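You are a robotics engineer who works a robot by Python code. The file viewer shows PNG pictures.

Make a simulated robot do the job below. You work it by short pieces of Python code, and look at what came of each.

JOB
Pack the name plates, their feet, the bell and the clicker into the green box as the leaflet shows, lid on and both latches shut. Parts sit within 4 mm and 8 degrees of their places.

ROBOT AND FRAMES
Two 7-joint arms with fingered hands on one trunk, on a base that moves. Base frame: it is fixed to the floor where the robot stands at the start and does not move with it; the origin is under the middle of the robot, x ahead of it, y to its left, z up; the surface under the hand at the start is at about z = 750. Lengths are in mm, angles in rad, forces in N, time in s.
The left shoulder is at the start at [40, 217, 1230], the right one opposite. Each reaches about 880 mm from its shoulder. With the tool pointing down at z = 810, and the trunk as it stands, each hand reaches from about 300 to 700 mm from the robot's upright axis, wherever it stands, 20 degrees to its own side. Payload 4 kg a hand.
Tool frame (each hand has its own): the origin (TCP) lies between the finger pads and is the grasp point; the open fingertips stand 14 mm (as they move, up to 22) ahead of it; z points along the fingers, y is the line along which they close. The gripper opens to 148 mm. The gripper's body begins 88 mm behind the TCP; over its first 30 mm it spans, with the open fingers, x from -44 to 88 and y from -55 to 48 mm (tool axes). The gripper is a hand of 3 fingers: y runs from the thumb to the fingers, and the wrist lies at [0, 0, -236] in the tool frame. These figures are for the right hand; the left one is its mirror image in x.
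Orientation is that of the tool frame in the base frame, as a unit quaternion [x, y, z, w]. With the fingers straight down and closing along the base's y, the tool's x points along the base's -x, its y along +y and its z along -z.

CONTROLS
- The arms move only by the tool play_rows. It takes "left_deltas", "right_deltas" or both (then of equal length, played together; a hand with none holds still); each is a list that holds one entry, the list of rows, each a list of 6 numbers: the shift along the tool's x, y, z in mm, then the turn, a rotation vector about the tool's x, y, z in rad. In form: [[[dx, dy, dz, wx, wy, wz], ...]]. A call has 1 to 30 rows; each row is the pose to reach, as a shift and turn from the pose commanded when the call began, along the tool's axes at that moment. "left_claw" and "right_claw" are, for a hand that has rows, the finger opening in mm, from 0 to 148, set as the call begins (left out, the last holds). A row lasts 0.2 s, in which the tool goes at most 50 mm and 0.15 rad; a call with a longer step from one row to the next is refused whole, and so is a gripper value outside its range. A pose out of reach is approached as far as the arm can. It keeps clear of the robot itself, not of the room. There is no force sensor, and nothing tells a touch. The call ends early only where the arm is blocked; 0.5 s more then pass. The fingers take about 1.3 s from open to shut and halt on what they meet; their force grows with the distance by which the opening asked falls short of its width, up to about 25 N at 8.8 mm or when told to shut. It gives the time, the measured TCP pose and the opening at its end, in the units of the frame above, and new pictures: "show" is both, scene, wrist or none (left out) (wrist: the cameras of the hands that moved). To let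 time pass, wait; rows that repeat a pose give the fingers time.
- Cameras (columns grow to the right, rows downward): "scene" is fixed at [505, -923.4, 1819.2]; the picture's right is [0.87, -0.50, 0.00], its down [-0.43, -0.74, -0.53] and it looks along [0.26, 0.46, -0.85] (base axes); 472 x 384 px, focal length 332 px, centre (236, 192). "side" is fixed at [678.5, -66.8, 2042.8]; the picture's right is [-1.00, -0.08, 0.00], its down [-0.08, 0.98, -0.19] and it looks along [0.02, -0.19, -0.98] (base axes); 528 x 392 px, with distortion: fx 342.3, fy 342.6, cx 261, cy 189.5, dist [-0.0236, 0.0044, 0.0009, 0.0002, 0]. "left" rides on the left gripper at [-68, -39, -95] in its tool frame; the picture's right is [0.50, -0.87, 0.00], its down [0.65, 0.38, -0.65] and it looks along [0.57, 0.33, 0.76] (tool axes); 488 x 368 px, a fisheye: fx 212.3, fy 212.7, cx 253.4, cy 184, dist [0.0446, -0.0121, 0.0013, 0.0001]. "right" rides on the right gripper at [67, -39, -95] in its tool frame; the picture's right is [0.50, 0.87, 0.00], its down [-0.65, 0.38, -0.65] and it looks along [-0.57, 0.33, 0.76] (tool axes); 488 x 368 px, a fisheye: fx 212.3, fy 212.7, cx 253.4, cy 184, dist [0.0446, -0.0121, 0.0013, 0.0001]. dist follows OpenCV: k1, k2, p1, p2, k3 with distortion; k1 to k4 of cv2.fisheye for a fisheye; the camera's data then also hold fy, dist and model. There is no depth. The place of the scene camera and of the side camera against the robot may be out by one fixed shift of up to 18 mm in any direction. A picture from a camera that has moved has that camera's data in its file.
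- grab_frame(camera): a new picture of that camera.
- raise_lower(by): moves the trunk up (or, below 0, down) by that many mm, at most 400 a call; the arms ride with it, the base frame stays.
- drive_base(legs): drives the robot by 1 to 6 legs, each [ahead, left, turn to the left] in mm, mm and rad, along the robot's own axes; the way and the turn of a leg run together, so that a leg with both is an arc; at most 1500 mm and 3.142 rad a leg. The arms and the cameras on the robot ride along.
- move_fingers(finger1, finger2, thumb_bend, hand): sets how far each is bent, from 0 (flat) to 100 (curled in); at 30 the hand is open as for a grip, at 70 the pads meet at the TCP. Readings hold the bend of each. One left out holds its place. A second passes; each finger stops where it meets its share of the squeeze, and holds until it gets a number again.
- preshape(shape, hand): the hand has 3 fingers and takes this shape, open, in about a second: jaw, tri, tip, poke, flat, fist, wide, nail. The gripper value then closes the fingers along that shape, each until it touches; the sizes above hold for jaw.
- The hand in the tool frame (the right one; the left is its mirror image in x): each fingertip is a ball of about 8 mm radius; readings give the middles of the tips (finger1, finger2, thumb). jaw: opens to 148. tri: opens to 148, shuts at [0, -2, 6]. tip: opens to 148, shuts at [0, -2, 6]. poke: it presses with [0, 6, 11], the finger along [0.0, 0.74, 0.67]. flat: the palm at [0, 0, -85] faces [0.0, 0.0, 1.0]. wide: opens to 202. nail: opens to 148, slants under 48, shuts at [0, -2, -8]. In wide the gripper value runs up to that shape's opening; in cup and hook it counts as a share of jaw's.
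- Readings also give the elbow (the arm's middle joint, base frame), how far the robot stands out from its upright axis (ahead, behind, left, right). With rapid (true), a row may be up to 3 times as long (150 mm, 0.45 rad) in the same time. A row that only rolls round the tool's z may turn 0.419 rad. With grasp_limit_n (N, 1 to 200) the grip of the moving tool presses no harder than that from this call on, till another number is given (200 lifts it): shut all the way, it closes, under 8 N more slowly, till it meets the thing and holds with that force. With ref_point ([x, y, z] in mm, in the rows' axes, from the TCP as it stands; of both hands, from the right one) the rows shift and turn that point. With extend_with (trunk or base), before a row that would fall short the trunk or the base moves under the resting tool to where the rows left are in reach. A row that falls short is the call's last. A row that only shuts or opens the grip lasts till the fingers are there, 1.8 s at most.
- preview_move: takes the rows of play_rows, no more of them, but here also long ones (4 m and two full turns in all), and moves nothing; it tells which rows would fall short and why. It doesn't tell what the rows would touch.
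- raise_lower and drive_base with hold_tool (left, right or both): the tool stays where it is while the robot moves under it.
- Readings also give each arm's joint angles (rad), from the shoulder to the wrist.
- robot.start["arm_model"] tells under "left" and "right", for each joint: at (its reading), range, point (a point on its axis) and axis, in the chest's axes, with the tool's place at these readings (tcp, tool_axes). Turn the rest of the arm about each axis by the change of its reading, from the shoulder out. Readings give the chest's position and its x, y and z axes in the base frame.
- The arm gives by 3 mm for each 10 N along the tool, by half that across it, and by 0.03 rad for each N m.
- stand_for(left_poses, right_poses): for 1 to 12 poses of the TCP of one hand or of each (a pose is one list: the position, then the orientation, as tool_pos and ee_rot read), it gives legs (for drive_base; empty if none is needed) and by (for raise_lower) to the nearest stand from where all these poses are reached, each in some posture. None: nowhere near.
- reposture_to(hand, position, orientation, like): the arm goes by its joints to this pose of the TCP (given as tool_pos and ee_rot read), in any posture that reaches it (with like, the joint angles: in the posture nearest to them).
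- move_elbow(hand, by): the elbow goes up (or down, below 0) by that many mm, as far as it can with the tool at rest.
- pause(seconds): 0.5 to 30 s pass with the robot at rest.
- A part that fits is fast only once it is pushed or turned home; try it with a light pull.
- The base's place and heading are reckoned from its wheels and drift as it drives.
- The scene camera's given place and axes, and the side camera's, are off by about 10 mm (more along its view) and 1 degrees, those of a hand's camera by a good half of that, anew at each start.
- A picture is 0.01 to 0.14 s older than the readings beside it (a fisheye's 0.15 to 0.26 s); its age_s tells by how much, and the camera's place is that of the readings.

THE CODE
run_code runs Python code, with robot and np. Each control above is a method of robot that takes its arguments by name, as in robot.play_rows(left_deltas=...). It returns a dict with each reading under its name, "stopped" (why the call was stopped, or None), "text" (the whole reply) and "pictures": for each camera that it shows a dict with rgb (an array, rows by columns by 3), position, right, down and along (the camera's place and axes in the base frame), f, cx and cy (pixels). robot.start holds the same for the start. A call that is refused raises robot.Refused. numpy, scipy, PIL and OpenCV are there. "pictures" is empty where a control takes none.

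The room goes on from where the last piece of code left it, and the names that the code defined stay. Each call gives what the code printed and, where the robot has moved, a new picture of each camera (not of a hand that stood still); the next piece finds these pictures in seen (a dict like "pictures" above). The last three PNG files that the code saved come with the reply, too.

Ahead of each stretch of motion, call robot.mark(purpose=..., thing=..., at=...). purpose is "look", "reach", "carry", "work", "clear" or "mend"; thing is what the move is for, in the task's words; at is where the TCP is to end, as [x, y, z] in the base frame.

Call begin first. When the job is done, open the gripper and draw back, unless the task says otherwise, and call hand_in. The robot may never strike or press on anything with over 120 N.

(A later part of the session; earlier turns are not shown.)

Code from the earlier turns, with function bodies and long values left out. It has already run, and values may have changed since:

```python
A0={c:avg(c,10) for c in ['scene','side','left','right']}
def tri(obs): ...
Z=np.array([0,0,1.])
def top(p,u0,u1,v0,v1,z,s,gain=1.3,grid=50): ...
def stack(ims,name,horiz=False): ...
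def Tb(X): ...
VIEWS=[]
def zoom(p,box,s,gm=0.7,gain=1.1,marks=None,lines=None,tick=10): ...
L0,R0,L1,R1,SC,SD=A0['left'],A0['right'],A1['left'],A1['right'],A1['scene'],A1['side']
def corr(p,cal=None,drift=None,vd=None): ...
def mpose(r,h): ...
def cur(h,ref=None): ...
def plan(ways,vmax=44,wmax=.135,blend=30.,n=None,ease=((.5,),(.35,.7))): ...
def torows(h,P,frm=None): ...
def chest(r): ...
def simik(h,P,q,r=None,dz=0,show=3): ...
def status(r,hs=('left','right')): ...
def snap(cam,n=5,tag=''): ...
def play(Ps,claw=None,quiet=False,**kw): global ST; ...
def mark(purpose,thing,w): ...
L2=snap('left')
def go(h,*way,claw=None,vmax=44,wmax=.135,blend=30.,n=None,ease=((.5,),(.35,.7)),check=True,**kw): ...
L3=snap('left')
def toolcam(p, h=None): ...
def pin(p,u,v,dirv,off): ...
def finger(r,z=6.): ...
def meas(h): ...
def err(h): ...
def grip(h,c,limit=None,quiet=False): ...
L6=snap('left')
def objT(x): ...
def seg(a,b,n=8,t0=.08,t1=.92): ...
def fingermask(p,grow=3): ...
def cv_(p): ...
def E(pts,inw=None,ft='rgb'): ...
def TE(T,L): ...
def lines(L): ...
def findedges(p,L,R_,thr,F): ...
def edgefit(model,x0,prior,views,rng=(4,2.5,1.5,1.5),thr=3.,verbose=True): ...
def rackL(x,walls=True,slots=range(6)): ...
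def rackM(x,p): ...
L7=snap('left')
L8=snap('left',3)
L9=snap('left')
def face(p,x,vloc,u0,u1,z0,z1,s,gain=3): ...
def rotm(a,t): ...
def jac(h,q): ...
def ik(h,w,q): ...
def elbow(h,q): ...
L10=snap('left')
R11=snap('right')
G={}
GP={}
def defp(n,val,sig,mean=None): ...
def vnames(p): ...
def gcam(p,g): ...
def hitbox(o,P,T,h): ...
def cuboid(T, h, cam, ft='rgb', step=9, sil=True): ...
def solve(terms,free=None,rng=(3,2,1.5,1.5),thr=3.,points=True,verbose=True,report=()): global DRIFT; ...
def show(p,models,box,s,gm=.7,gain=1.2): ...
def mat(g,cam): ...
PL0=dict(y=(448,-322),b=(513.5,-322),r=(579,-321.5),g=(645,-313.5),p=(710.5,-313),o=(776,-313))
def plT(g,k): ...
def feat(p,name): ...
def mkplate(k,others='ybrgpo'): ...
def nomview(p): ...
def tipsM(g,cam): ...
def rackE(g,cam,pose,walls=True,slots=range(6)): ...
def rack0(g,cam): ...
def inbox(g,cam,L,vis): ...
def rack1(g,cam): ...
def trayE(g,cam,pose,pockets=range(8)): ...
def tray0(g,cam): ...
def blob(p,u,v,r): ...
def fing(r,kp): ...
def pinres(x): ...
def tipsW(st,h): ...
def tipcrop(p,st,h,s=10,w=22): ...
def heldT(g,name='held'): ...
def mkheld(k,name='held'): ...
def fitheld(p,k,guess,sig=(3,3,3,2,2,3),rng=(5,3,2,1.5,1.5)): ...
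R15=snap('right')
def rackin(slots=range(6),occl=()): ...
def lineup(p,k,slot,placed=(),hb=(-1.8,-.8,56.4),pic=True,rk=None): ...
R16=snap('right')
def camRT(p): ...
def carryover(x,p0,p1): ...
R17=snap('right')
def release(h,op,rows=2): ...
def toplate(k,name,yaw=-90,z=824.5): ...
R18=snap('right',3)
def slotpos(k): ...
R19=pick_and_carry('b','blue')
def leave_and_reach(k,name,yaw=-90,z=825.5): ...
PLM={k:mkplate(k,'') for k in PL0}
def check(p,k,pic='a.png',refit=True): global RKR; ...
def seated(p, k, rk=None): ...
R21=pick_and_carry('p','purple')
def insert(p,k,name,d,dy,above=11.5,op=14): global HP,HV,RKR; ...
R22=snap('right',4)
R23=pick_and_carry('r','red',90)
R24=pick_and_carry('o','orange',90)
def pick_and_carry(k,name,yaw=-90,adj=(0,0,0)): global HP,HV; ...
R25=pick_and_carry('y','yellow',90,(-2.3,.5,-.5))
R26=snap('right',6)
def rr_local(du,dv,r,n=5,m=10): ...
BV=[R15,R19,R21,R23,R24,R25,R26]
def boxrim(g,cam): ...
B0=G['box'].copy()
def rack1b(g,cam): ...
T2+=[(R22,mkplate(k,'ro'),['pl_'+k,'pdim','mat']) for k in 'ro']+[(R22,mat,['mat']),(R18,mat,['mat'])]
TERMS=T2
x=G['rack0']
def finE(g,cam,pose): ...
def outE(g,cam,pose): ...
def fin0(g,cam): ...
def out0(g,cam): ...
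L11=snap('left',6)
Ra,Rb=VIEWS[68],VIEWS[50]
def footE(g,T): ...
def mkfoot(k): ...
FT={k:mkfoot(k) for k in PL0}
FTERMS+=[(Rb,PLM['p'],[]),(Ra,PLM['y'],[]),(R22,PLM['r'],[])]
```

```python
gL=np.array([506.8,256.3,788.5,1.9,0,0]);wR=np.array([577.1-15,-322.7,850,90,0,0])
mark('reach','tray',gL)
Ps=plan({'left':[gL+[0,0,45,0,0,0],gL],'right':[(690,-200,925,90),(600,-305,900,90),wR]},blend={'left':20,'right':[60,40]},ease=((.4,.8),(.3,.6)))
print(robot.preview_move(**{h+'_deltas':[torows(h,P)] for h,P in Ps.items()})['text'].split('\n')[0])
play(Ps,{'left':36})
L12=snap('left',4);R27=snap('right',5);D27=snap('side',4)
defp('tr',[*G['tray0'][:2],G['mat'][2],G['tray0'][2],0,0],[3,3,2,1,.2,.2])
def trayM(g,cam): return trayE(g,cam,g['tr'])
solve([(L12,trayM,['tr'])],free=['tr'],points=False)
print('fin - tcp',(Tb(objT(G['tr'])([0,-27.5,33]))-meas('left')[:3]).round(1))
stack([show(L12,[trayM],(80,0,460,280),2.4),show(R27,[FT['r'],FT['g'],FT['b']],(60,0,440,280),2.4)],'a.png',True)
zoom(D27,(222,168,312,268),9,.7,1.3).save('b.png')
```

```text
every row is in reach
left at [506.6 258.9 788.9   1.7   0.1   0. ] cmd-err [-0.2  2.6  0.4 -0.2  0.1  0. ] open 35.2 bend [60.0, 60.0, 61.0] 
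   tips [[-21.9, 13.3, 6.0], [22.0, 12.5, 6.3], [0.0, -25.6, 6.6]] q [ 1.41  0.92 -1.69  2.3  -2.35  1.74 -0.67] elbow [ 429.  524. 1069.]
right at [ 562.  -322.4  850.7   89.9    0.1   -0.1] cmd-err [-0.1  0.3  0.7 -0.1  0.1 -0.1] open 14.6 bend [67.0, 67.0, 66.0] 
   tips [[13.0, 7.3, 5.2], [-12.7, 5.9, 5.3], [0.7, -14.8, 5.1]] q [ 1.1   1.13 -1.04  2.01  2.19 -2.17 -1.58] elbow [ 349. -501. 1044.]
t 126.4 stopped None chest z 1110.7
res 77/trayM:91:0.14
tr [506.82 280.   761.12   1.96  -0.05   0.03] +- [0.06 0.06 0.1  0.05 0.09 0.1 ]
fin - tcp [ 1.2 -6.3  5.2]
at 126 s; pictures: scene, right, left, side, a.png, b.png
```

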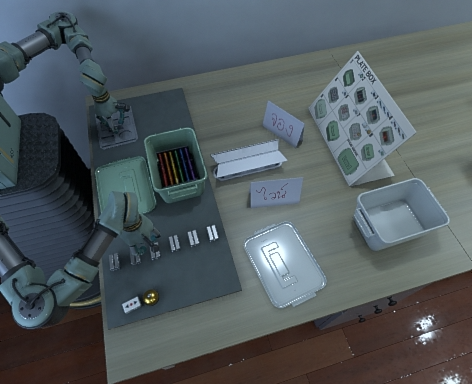

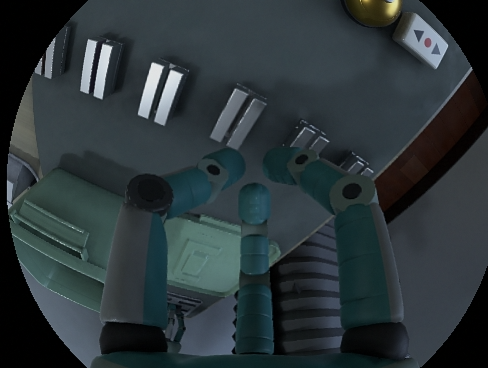

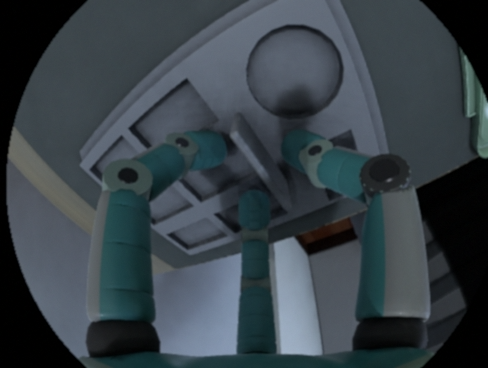

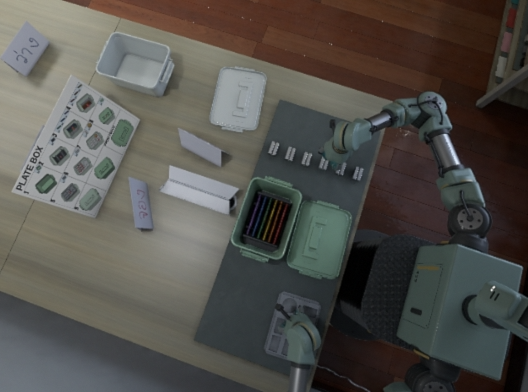

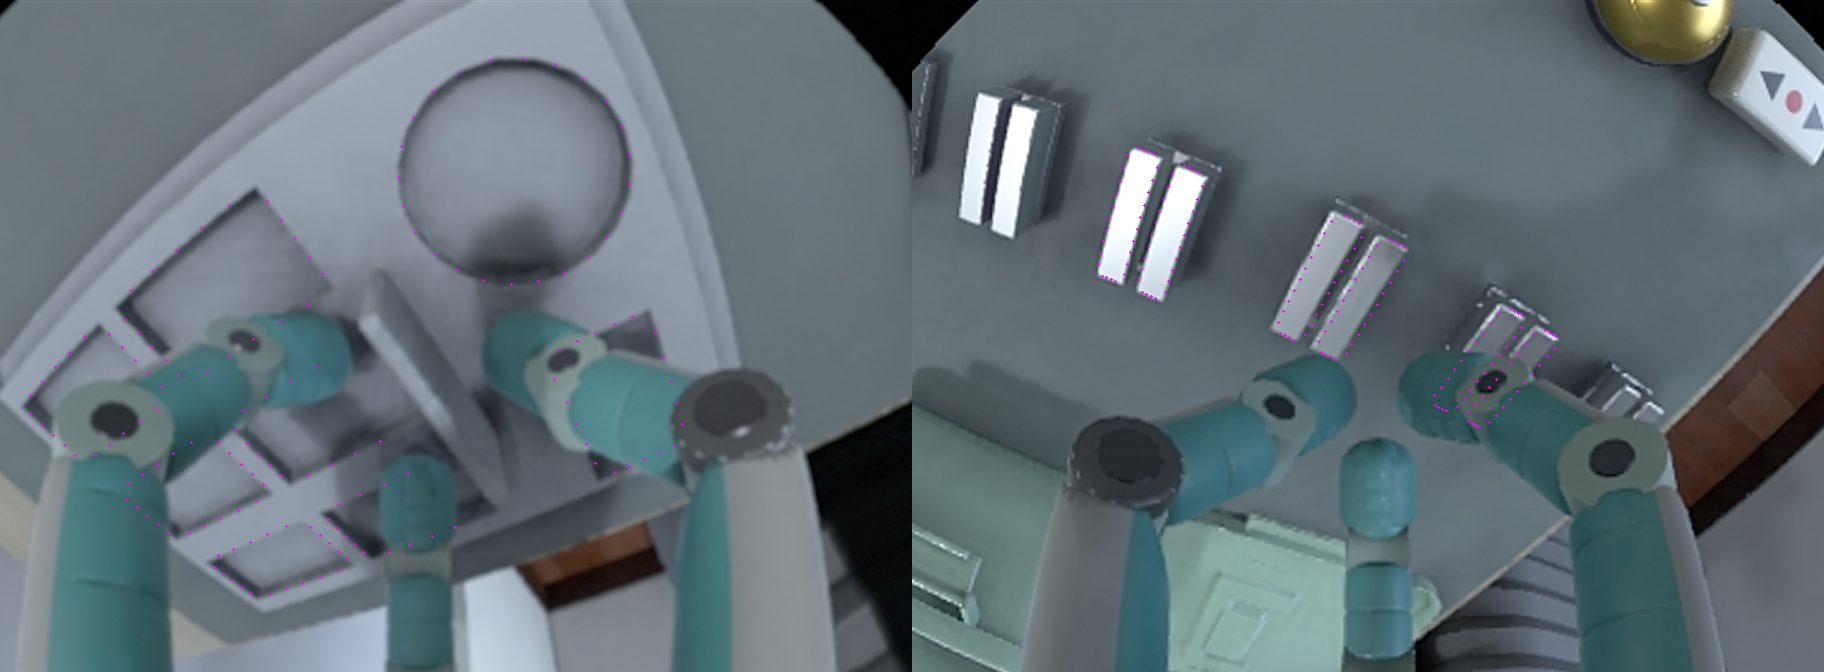

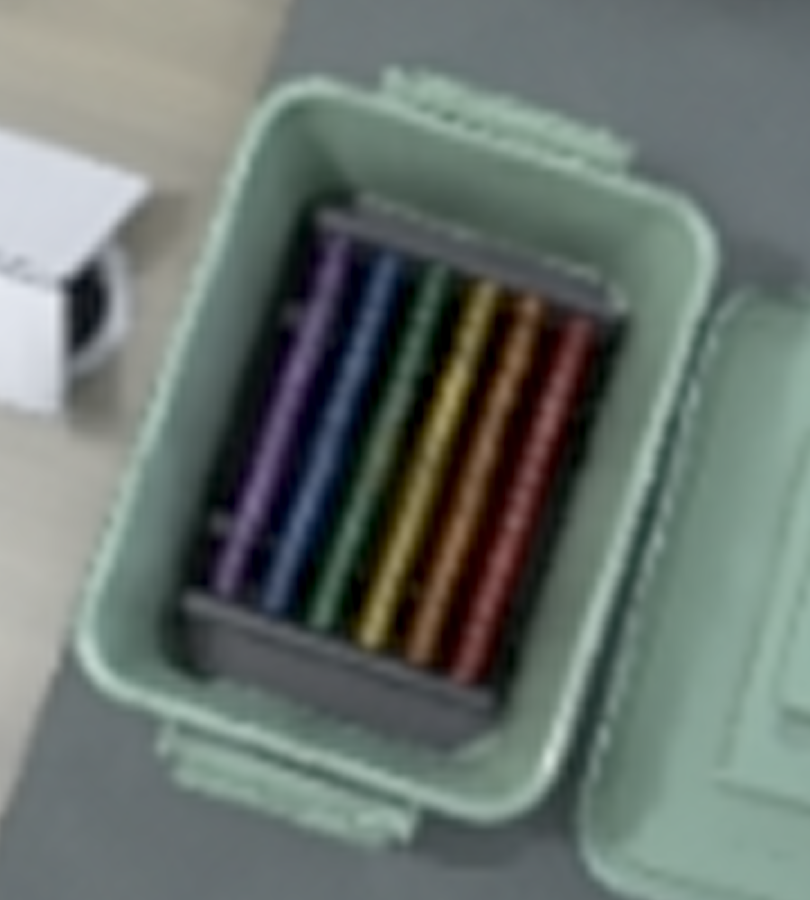

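```python
t=cur('left')+[.6,-2,0,0,0,0]
play({'left':np.array([t]*8)},{'left':0})
L13=snap('left',3)
mark('carry','tray',(714,-69,858))
c=cur('left')
go('left',c+[0,0,25,0,0,0],(c[0]+5,c[1]-5,945,1.6),(713.5,-69,945,0.1),(713.5,-69,895,0.1),blend=[5,50,35],vmax=38,ease=((.2,.4,.7),(.25,.6)))
L14=snap('left',6);D28=snap('side',4);S28=snap('scene',4)
defp('tr',carryover(G['tr'],L13,L14),[4,4,4,2,4,3]);print(G['tr'].round(1))
solve([(L14,trayM,['tr'])],free=['tr'],points=False,rng=(6,4,3,2,1.5))
show(L14,[trayM,boxrim],(0,0,488,368),3,.6,1.3).save('a.png')
stack([zoom(S28,(130,110,220,215),8,.7,1.3),zoom(D28,(222,168,312,273),8,.7,1.3)],'b.png',True)
```

```text
left at [506.2 256.8 789.3   1.6   0.1   0. ] cmd-err [-1.2  2.5  0.8 -0.3  0.1  0. ] open 7.0 bend [71.0, 71.0, 67.0] 
   tips [[-3.6, 3.7, 5.2], [6.1, 4.2, 3.8], [0.1, -10.5, 5.3]] q [ 1.41  0.91 -1.69  2.3  -2.36  1.74 -0.66] elbow [ 430.  522. 1068.]
t 128.8 stopped None chest z 1110.7
left at [712.5 -68.3 894.3  -0.    0.    0. ] cmd-err [-1.   0.7 -0.7 -0.1  0.   0. ] open 7.3 bend [71.0, 71.0, 67.0] 
   tips [[-3.6, 3.7, 5.2], [5.1, 3.2, 3.9], [0.1, -10.5, 5.3]] q [ 1.66 -0.18 -1.68  0.84 -2.01  1.86 -1.14] elbow [ 539.  157. 1140.]
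t 133.7 stopped None chest z 1111.5
[712.9 -44.1 866.7   0.4  -0.    0.1]
res 81/trayM:87:0.13
tr [712.24 -44.31 866.31   0.2   -2.4   -0.11] +- [0.06 0.06 0.1  0.05 0.09 0.11]
at 134 s; pictures: scene, left, side, a.png, b.png
```

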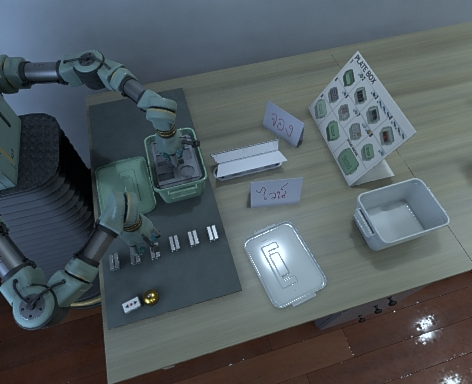

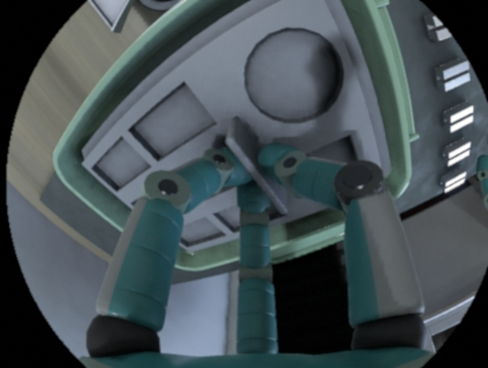

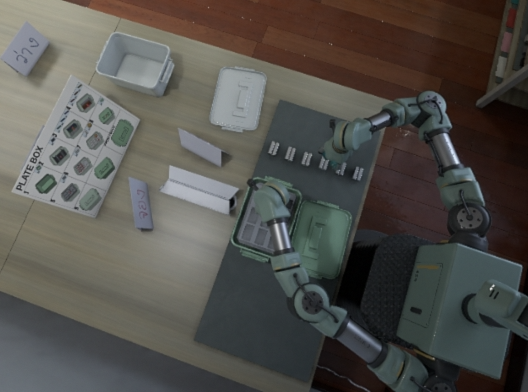

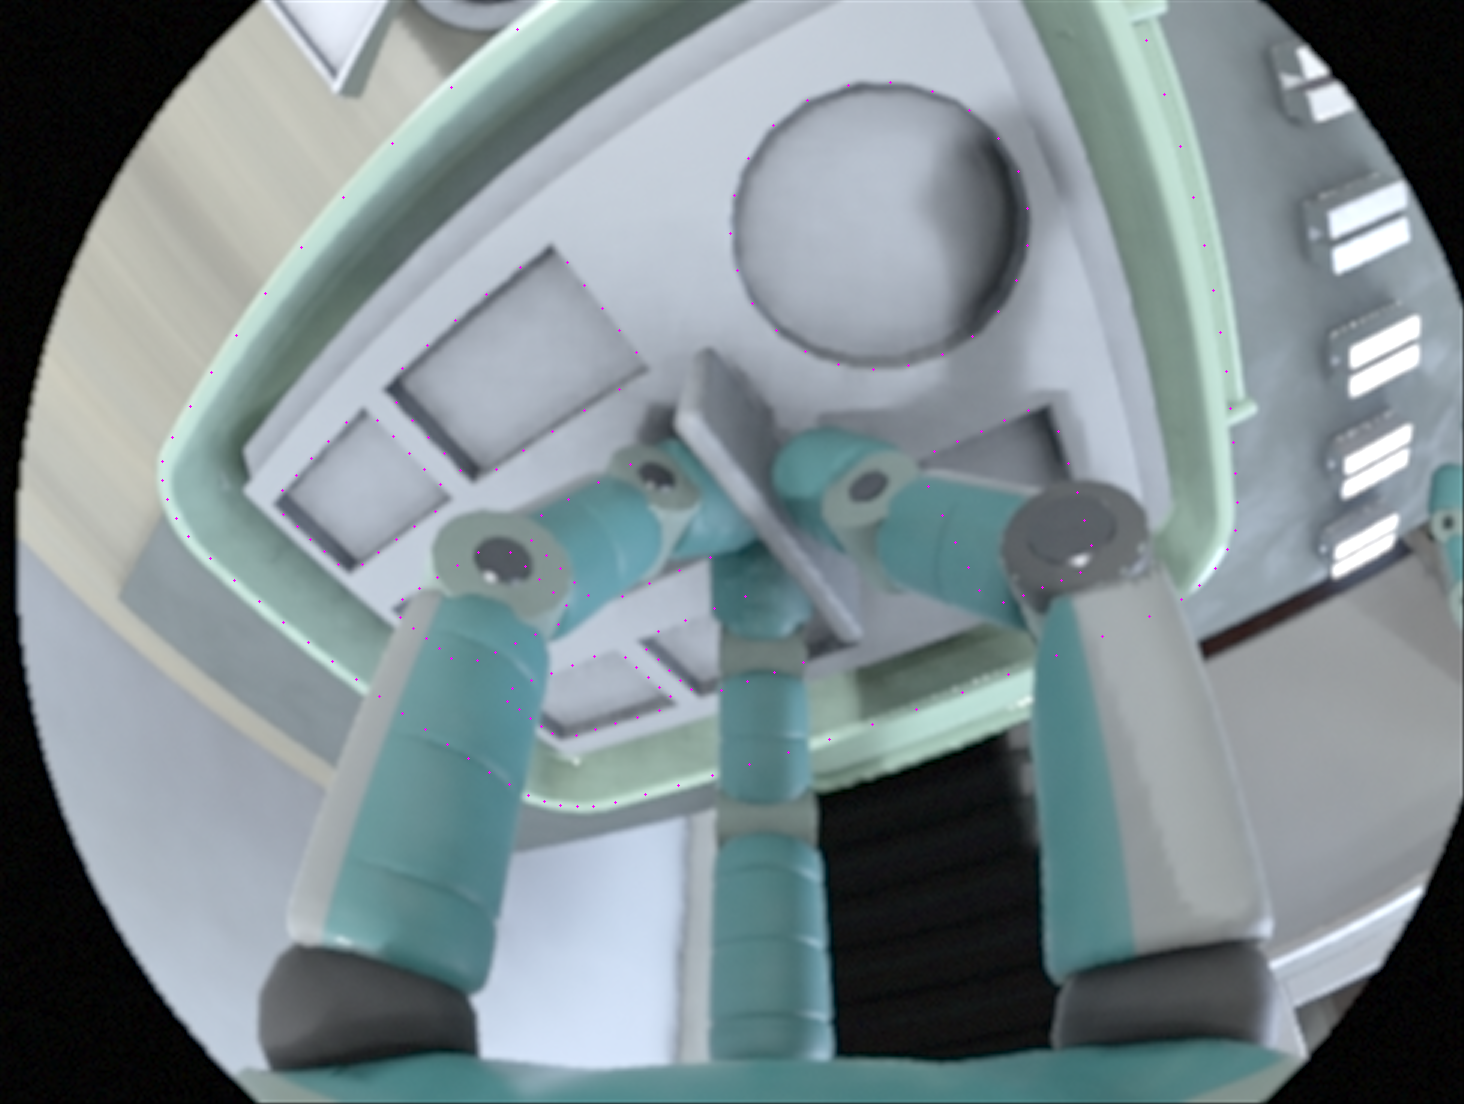

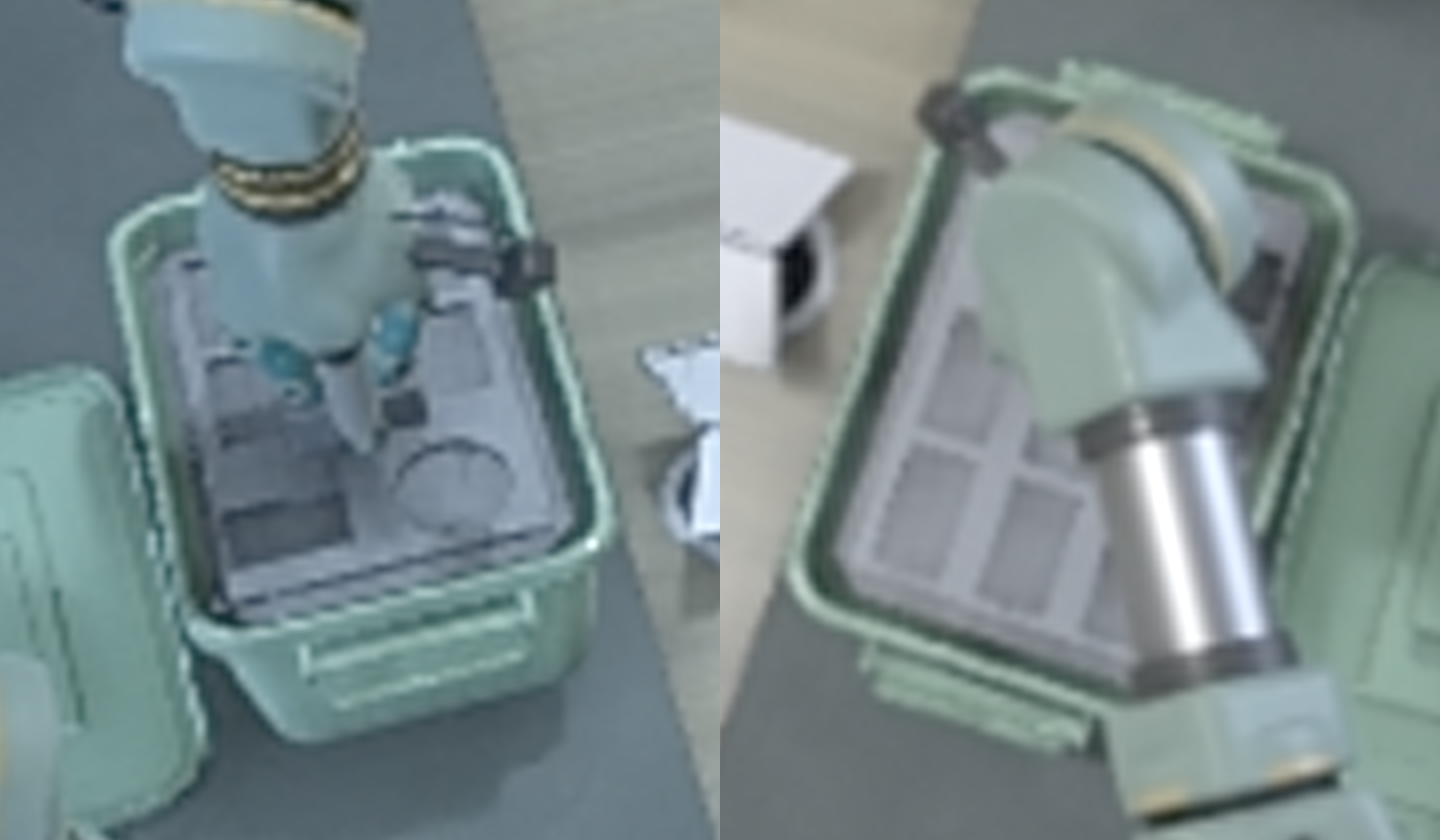

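```python
BJ=G['box'].copy();gp=GP['box'];defp('box',BJ,[3,3,1,.5]);defp('bdim',[184.5,246,26.5,2.3],[3,3,1,0])
solve([(L14,boxrim,['box','bdim'])],free=['box','bdim'],points=False,rng=(3,2,1.5))
d=G['box'][:2]-(G['tr'][:2]+[0,1.3]);print('box - tray',d.round(1))
d=np.clip((d+np.array([713.8,-43.6])-(G['tr'][:2]+[0,1.3]))/2,-3,3);print(d)
c=cur('left');t=c+[d[0],d[1],0,0,0,0]
go('left',t+[0,0,-8,0,0,0],(t[0],t[1],859,t[3]),vmax=11,blend=4,ease=((.7,),(.3,.6)))
L15=snap('left',5)
defp('tr',[713.8,-44.8,832,.2,0,0],[4,4,4,2,3,3]);solve([(L15,trayM,['tr'])],free=['tr'],points=False,rng=(5,3,2,1.5))
defp('box',BJ,[3,3,1,.5]);solve([(L15,boxrim,['box'])],free=['box'],points=False,rng=(4,3,2,1.5))
show(L15,[trayM,boxrim],(0,0,488,368),3,.6,1.3).save('a.png')
```

```text
res 81/boxrim:43:0.11
box [714.35 -45.25 886.3    0.34] +- [0.43 0.41 0.69 0.08]
bdim [184.37 248.91  27.54   2.3 ] +- [1.24 1.65 0.59 0.  ]
box - tray [ 2.1 -2.2]
[ 1.83497361 -1.41280527]
left at [715.2 -68.4 861.6   0.1  -0.1   0.1] cmd-err [-0.1  2.   2.6  0.  -0.1  0.1] open 7.3 bend [71.0, 71.0, 67.0] 
   tips [[-3.6, 3.7, 5.2], [5.1, 3.2, 3.9], [0.1, -10.5, 5.3]] q [ 1.6  -0.2  -1.7   0.81 -2.03  1.8  -1.12] elbow [ 539.  152. 1118.]
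t 135.0 stopped None chest z 1111.5
res 84/trayM:86:0.13
tr [715.52 -43.66 832.66   0.22  -1.     0.04] +- [0.06 0.06 0.1  0.05 0.09 0.11]
res 84/boxrim:38:0.19
box [715.81 -46.78 884.89   0.29] +- [0.07 0.12 0.07 0.08]
at 135 s; pictures: scene, left, side, a.png
```

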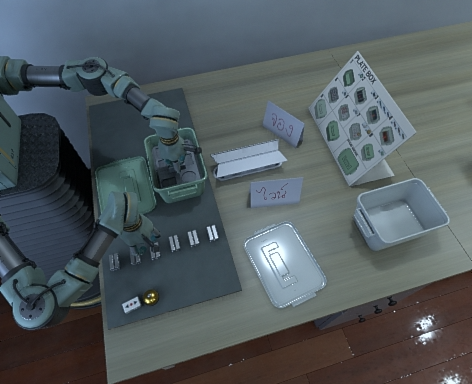

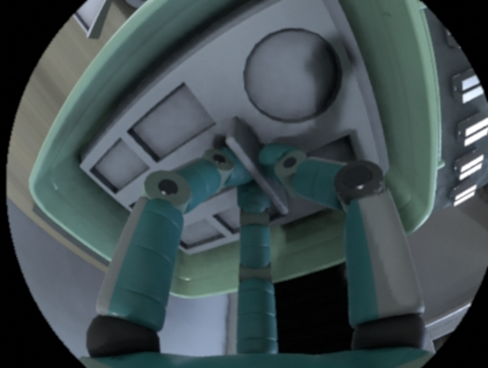

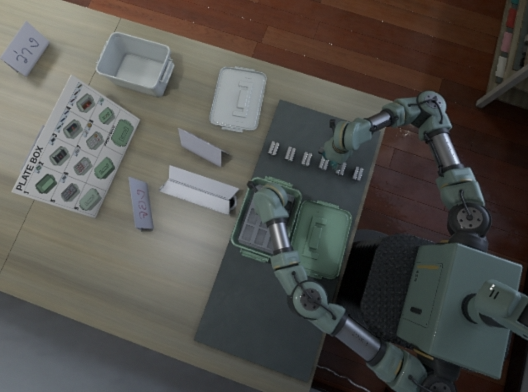

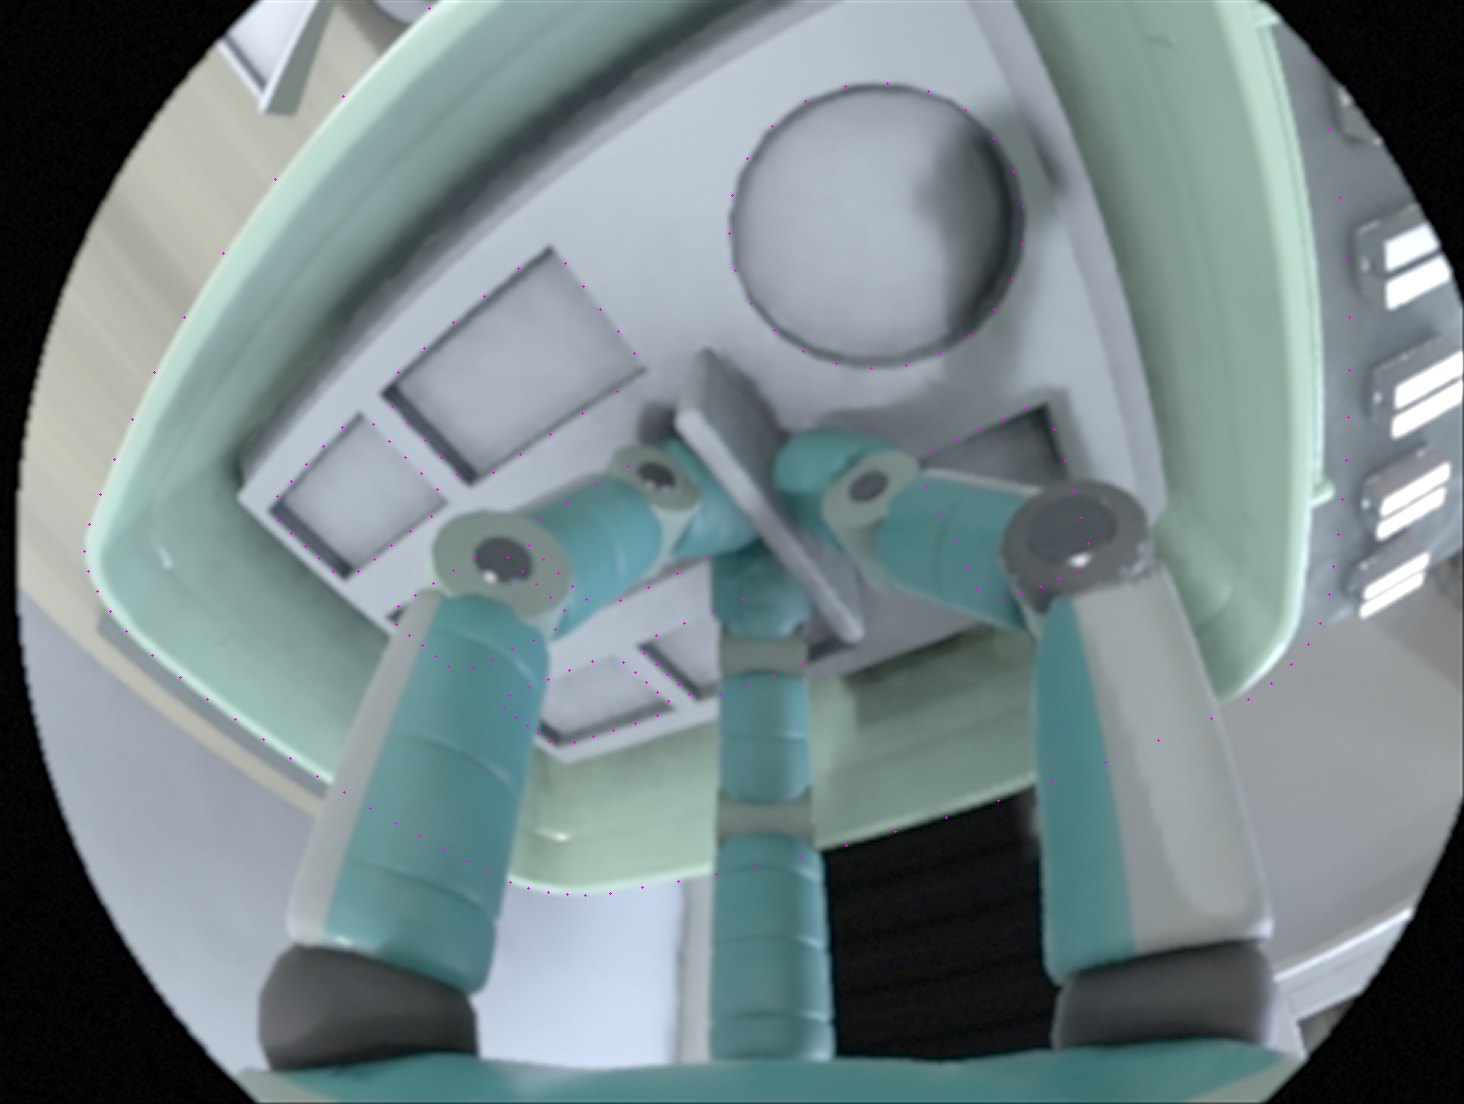

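```python
def boxrim(g,cam):
    x=g['box'];du,dv,r,rb=g['bdim'];T=objT([*x,0,0]);L=[];vis=[];o=np.array(cam['position'])
    for P,N in rr_local(du-2*rb,dv-2*rb,r-rb,7,20):
        Pw=T(P-[0,0,rb]);Nw=T(np.broadcast_to(N,P.shape))-T(np.zeros(3));t=np.cross(Nw,Z);w=Pw-o;n=np.cross(t,w);n/=np.linalg.norm(n,axis=1)[:,None];n*=-np.sign((n*Nw).sum(1))[:,None]
        L.append((Pw+n*rb,-n,'lum'));vis.append(((w*Nw).sum(1)<0)&((np.abs(P[:,0])>58)|(n[:,2]>.8)))
    return L,np.concatenate(vis)
BV2=BV+[R16,R17,VIEWS[59],VIEWS[65],L7,L8,L9,L14,L15]
defp('box',[714.5,-43.5,884,0.2],[4,4,6,1]);defp('bdim',[185,245.5,27,2.3],[4,4,4,.3])
solve([(p,boxrim,['box','bdim']) for p in BV2],free=['box','bdim']+['vd%d'%p['id'] for p in BV2 if p['id'] not in(R15['id'],L9['id'])],points=False,rng=(4,3,2,1.5,1.5),thr=6)
BJ=G['box'].copy();print(G['vd%d'%L15['id']].round(3))
solve([(L15,trayM,['tr'])],free=['tr'],points=False,rng=(3,2,1.5))
print('box - tray',(BJ[:2]-G['tr'][:2]-[0,1.3]).round(1))
stack([show(L15,[boxrim],(0,0,488,320),1.9,.6,1.3),show(L14,[boxrim],(0,0,488,320),1.9,.6,1.3)],'a.png',True)
stack([show(R15,[boxrim],(0,0,488,320),1.9,.6,1.3),show(R26,[boxrim],(0,0,488,320),1.9,.6,1.3)],'b.png',True)
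```

```text
res 40/boxrim:49:0.23 45/boxrim:43:0.16 52/boxrim:40:0.13 58/boxrim:42:0.12 64/boxrim:46:0.09 70/boxrim:47:0.08 73/boxrim:47:0.12 41/boxrim:28:0.12 42/boxrim:31:0.07 59/boxrim:31:0.08 65/boxrim:33:0.07 19/boxrim:19:0.16 23/boxrim:19:0.23 24/boxrim:22:0.77 81/boxrim:48:0.10 84/boxrim:45:0.07
box [715.53 -43.31 885.03   0.28] +- [0.07 0.14 0.18 0.04]
bdim [185.78 246.79  27.3    2.52] +- [0.33 0.43 0.2  0.28]
[-0.51  -1.185  1.687 -0.002 -0.001  0.001]
res 84/trayM:87:0.13
tr [715.42 -45.17 834.17   0.25  -1.1   -0.03] +- [0.06 0.06 0.1  0.05 0.09 0.11]
box - tray [0.1 0.6]
at 135 s; pictures: a.png, b.png
```

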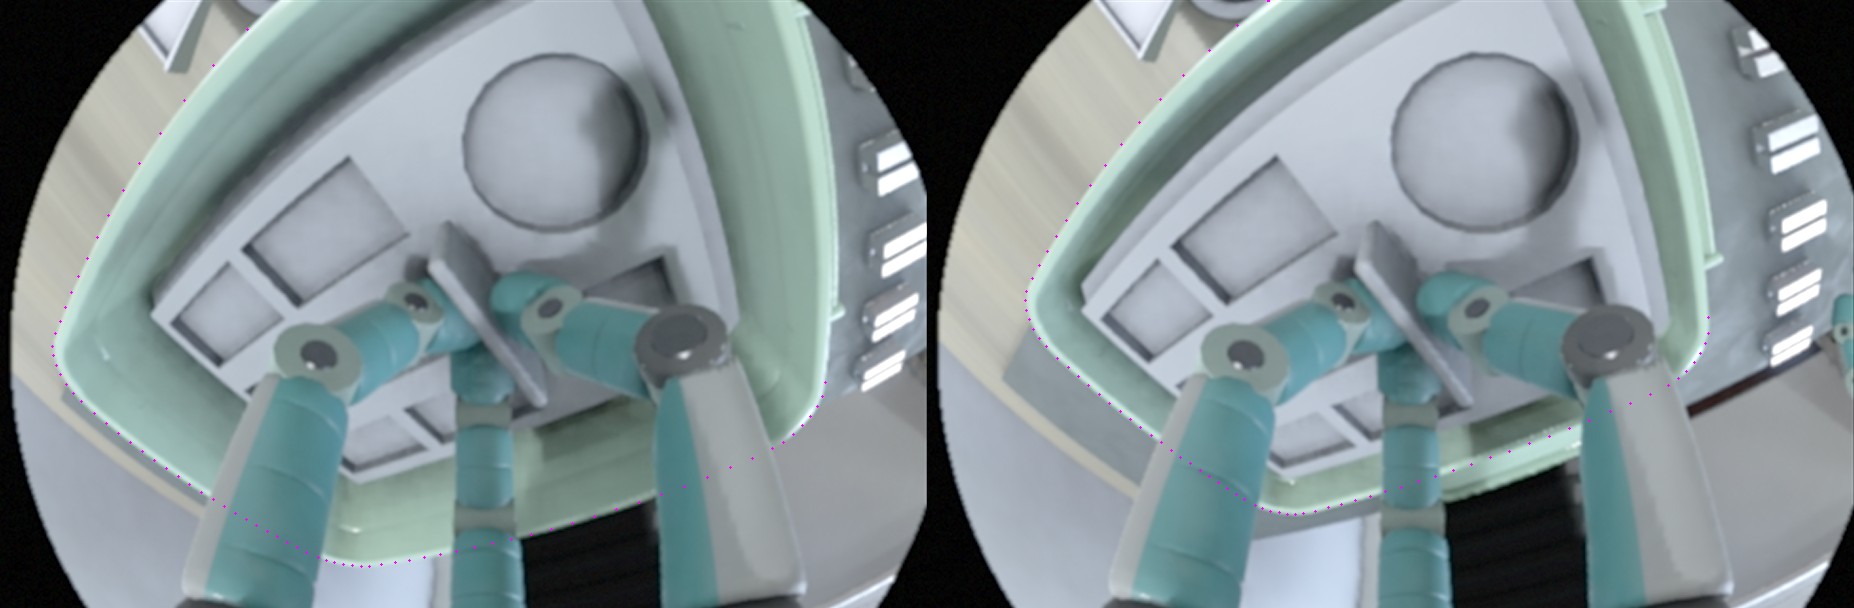

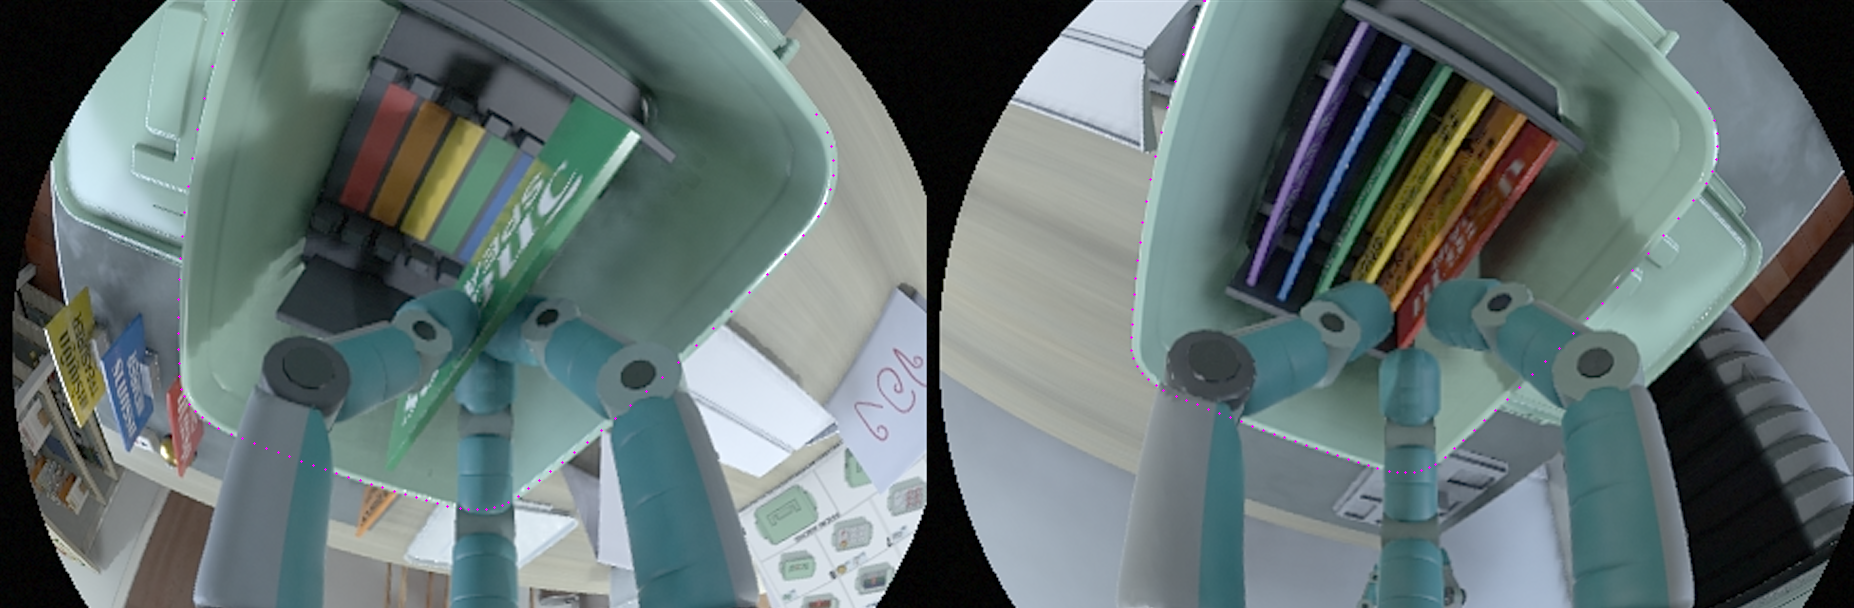

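```python
GP['rdim']=(G['rdim'].copy(),np.zeros(7))
for p,pl,held in [(R15,[],3),(R19,[3],4),(R21,[3,4],5),(R23,[3,4,5],0),(VIEWS[59],[3,4,5],0),(R24,[0,3,4,5],1),(VIEWS[65],[0,3,4,5],1),(R25,[0,1,3,4,5],2)]:
    T=objT([713,-43.5,764,0,0,0]);pt,R=mpose(p['st'],'right');c=Tb(pt+R@[0,-2,27])
    occ=[(objT([*c,0,0,0]),np.array([6,78,33]))]+[((lambda j:lambda L:T(np.asarray(L,float)+[(j-2.5)*20,0,35]))(j),np.array([5,77,32])) for j in pl]
    defp('rk',[713.5,-43.5,764,.1,0,0],[2,2,1.5,.5,.1,.1]);solve([(p,rackin(occl=occ),['rk'])],free=['rk'],points=False,rng=(4,3,2,1.5),verbose=False);print(p['id'],'rack - box',(G['rk'][:4]-BJ).round(1))
rk=np.array([BJ[0],BJ[1],764.2,BJ[3],0,0])
for k in 'roygbp': seated(R26,k,rk)
```

```text
40 rack - box [  -2.     0.9 -121.    -0.1]
45 rack - box [  -2.3    0.  -120.8   -0.3]
52 rack - box [  -2.4    1.2 -121.     0. ]
58 rack - box [  -1.5   -1.  -119.3   -0.3]
59 rack - box [  -2.2   -1.1 -122.1   -0.4]
64 rack - box [  -1.8   -1.1 -120.6   -0.4]
65 rack - box [  -2.    -1.  -122.2   -0.3]
70 rack - box [  -2.    -1.  -120.6   -0.3]
r top offset [-2.5 -0.4  0. ] yaw -0.4
o top offset [-2.3 -1.5  0. ] yaw -0.2
y top offset [-2.9 -2.5  0. ] yaw -0.3
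g top offset [-2.5 -1.7  0. ] yaw -0.2
b top offset [-2.3 -0.9  0. ] yaw -0.2
p top offset [-1.7 -1.6  0. ] yaw 0.1
at 135 s; pictures: none, as the robot has not moved
```

```python
stack([zoom(R11,(335,0,460,100),7,.8,1.3),zoom(R22,(5,150,130,250),7,.7,1.5)],'a.png',True)
stack([zoom(R27,(5,160,130,280),7,.7,1.5),zoom(VIEWS[62],(170,270,320,360),6,.7,1.5)],'b.png',True)
stack([zoom(R22,(150,195,290,300),6.5,.9,1.5),zoom(R15,(25,0,125,150),6.5,.9,1.3)],'c.png',True)
```

```text
at 135 s; pictures: a.png, b.png, c.png
```

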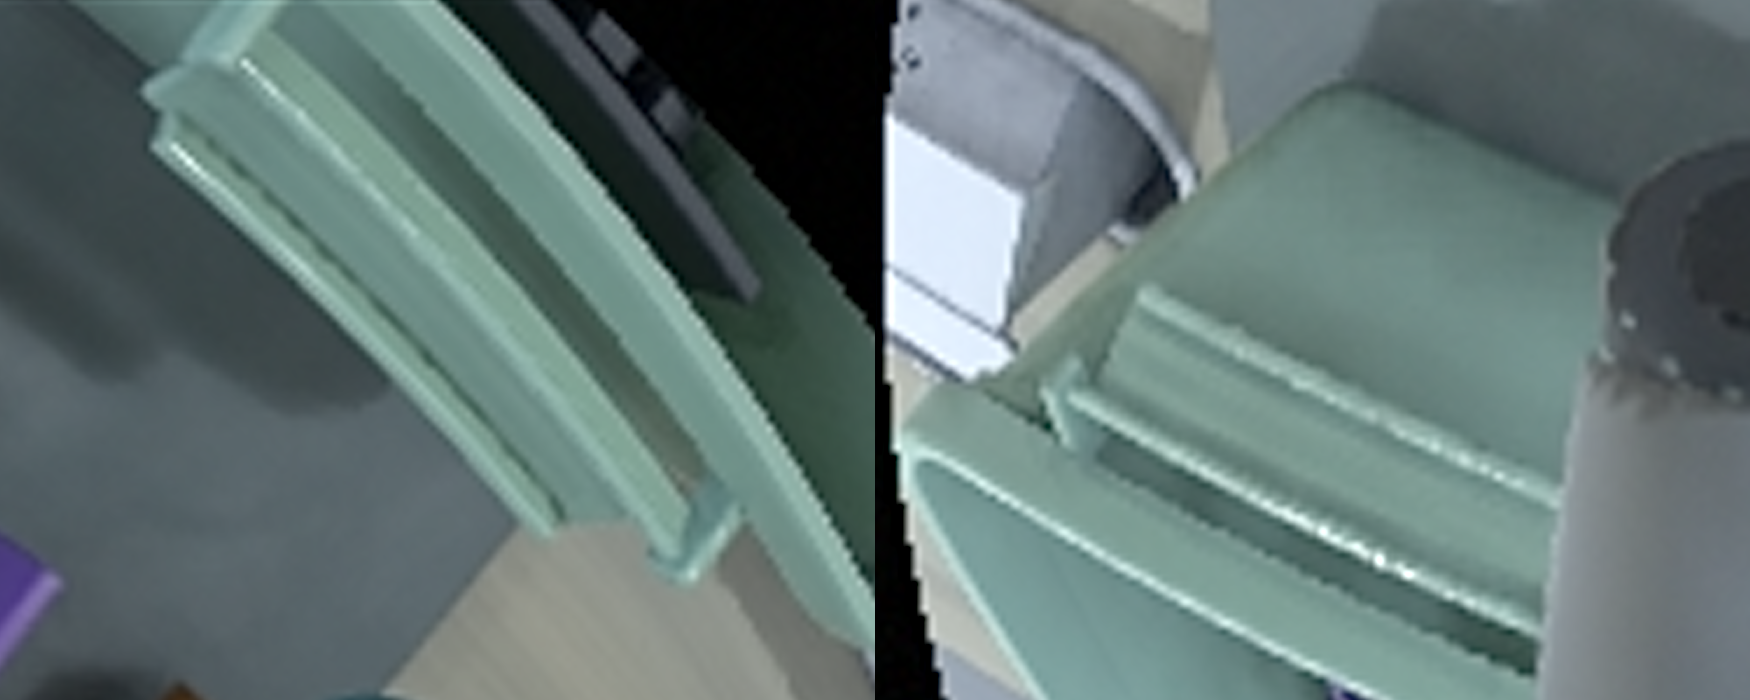

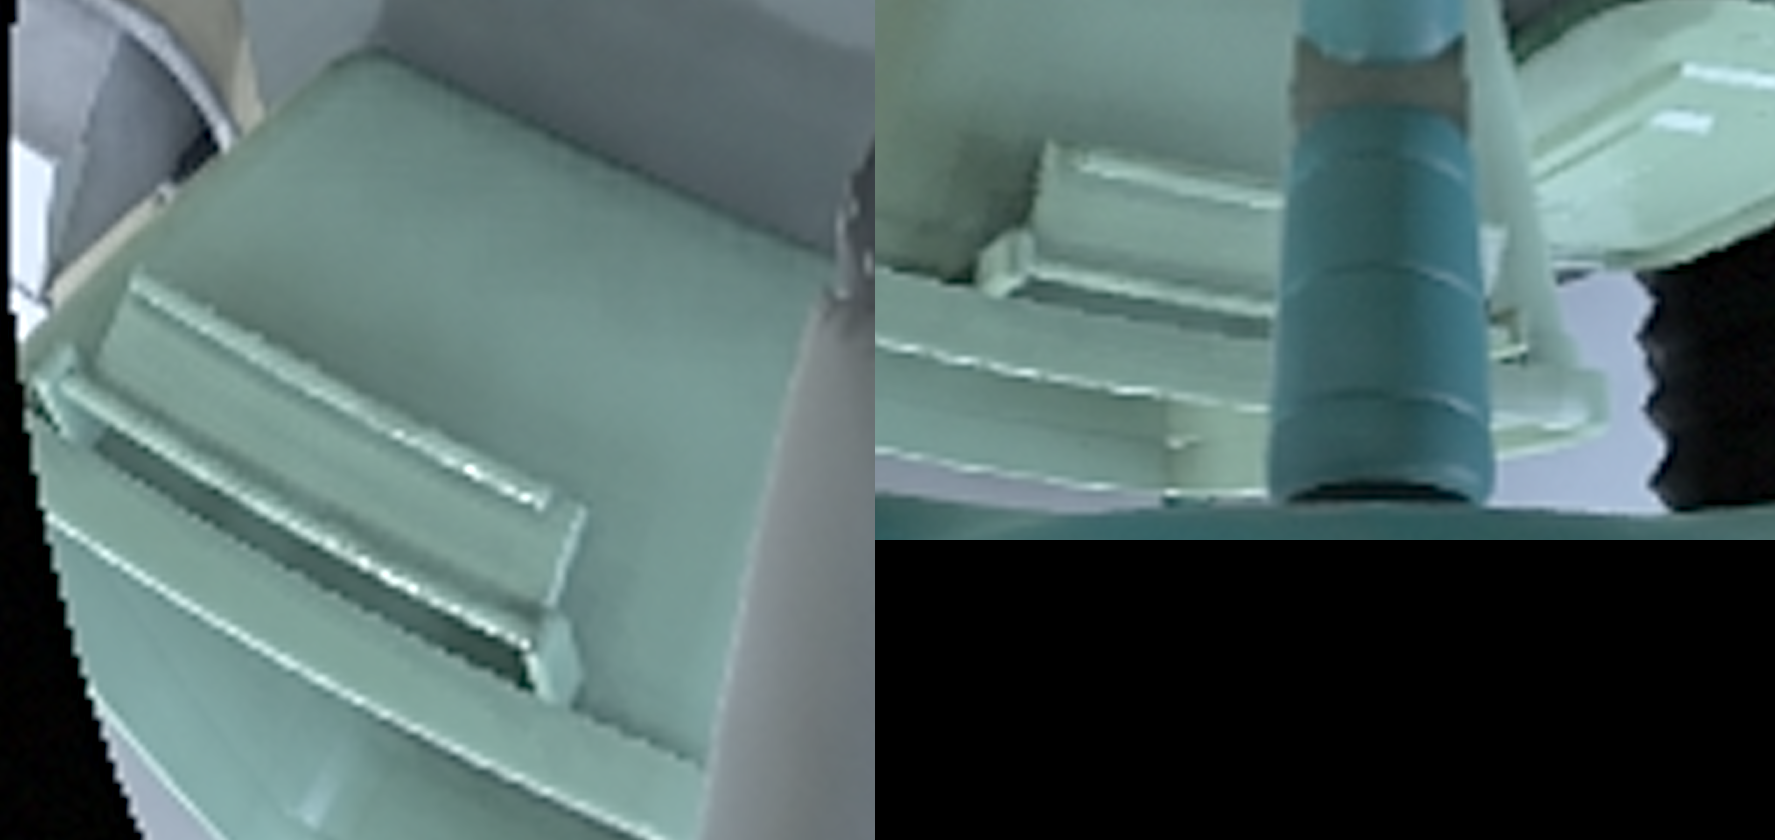

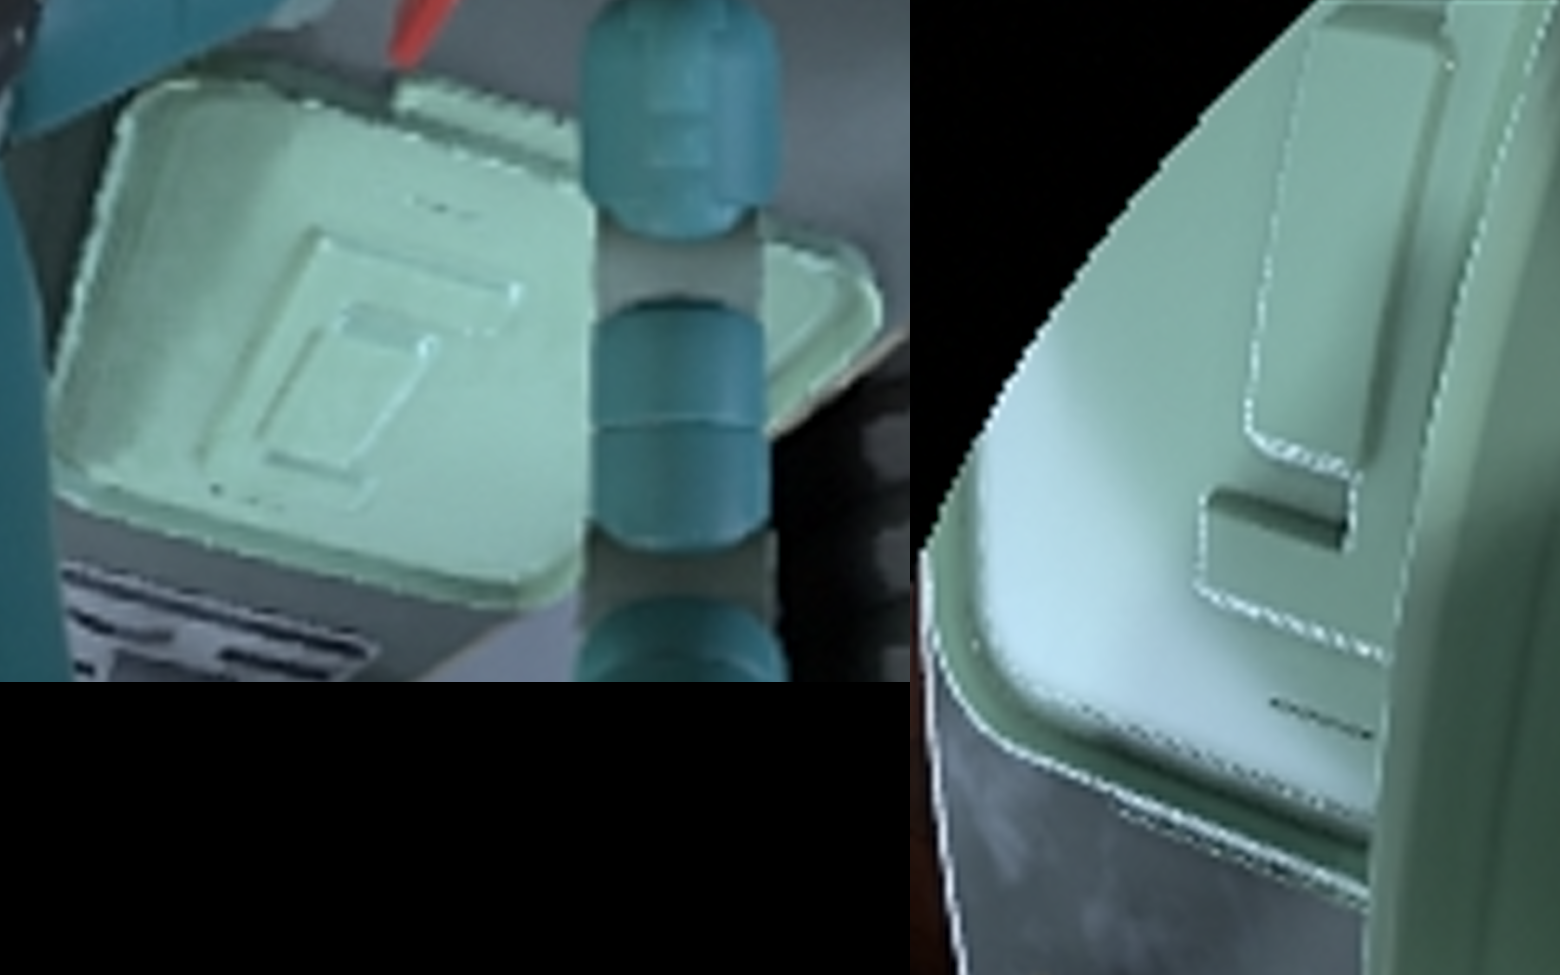

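```python
mark('clear','tray',(670,290,930))
c=cur('left');play({'left':np.array([c+[0,0,-1.5,0,0,0]]*2)},{'left':22})
go('left',(c[0],c[1]+1,925,0),vmax=30,ease=((.5,),(.8,)),quiet=True)
L16=snap('left',5)
go('left',(705,20,950,0),(670,290,935,0),blend=50,ease=((.6,),(.4,.7)))
L17=snap('left',5);D29=snap('side',6);S29=snap('scene',6)
defp('tr',[715.4,-45,832.5,.2,0,0],[4,4,4,2,1,1]);solve([(L16,trayM,['tr'])],free=['tr'],points=False,rng=(5,3,2,1.5))
defp('box',BJ,[3,3,2,.5]);solve([(L16,boxrim,['box'])],free=['box'],points=False,rng=(4,3,2,1.5),thr=6)
show(L16,[trayM,boxrim],(40,0,488,300),3,.6,1.3).save('a.png')
stack([zoom(S29,(130,110,220,215),8,.7,1.3),zoom(D29,(222,168,312,273),8,.7,1.3)],'b.png',True)
```

```text
left at [714.4 -69.3 857.9  -0.   -0.    0.1] cmd-err [-0.9  1.1  0.4 -0.1 -0.   0.1] open 23.1 bend [65.0, 66.0, 63.0] 
   tips [[-14.5, 8.8, 5.0], [14.2, 8.1, 5.5], [-0.1, -18.5, 5.2]] q [ 1.59 -0.2  -1.7   0.81 -2.03  1.8  -1.12] elbow [ 535.  150. 1115.]
t 136.0 stopped None chest z 1111.5
left at [669.  292.5 936.1   0.1  -0.    0.1] cmd-err [-1.   2.5  1.1  0.1 -0.   0.1] open 22.5 bend [64.0, 64.0, 63.0] 
   tips [[-15.5, 9.3, 5.2], [16.3, 9.0, 6.4], [-0.1, -18.9, 5.8]] q [ 1.79  0.77 -1.71  1.65 -2.03  1.91 -1.31] elbow [ 465.  487. 1171.]
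t 140.4 stopped None chest z 1110.1
res 85/trayM:99:0.09
tr [715.62 -43.58 833.59   0.31  -0.19   0.06] +- [0.08 0.09 0.2  0.06 0.15 0.18]
res 85/boxrim:44:0.19
box [716.04 -42.26 886.09   0.43] +- [0.08 0.18 0.11 0.09]
at 140 s; pictures: scene, left, side, a.png, b.png
```

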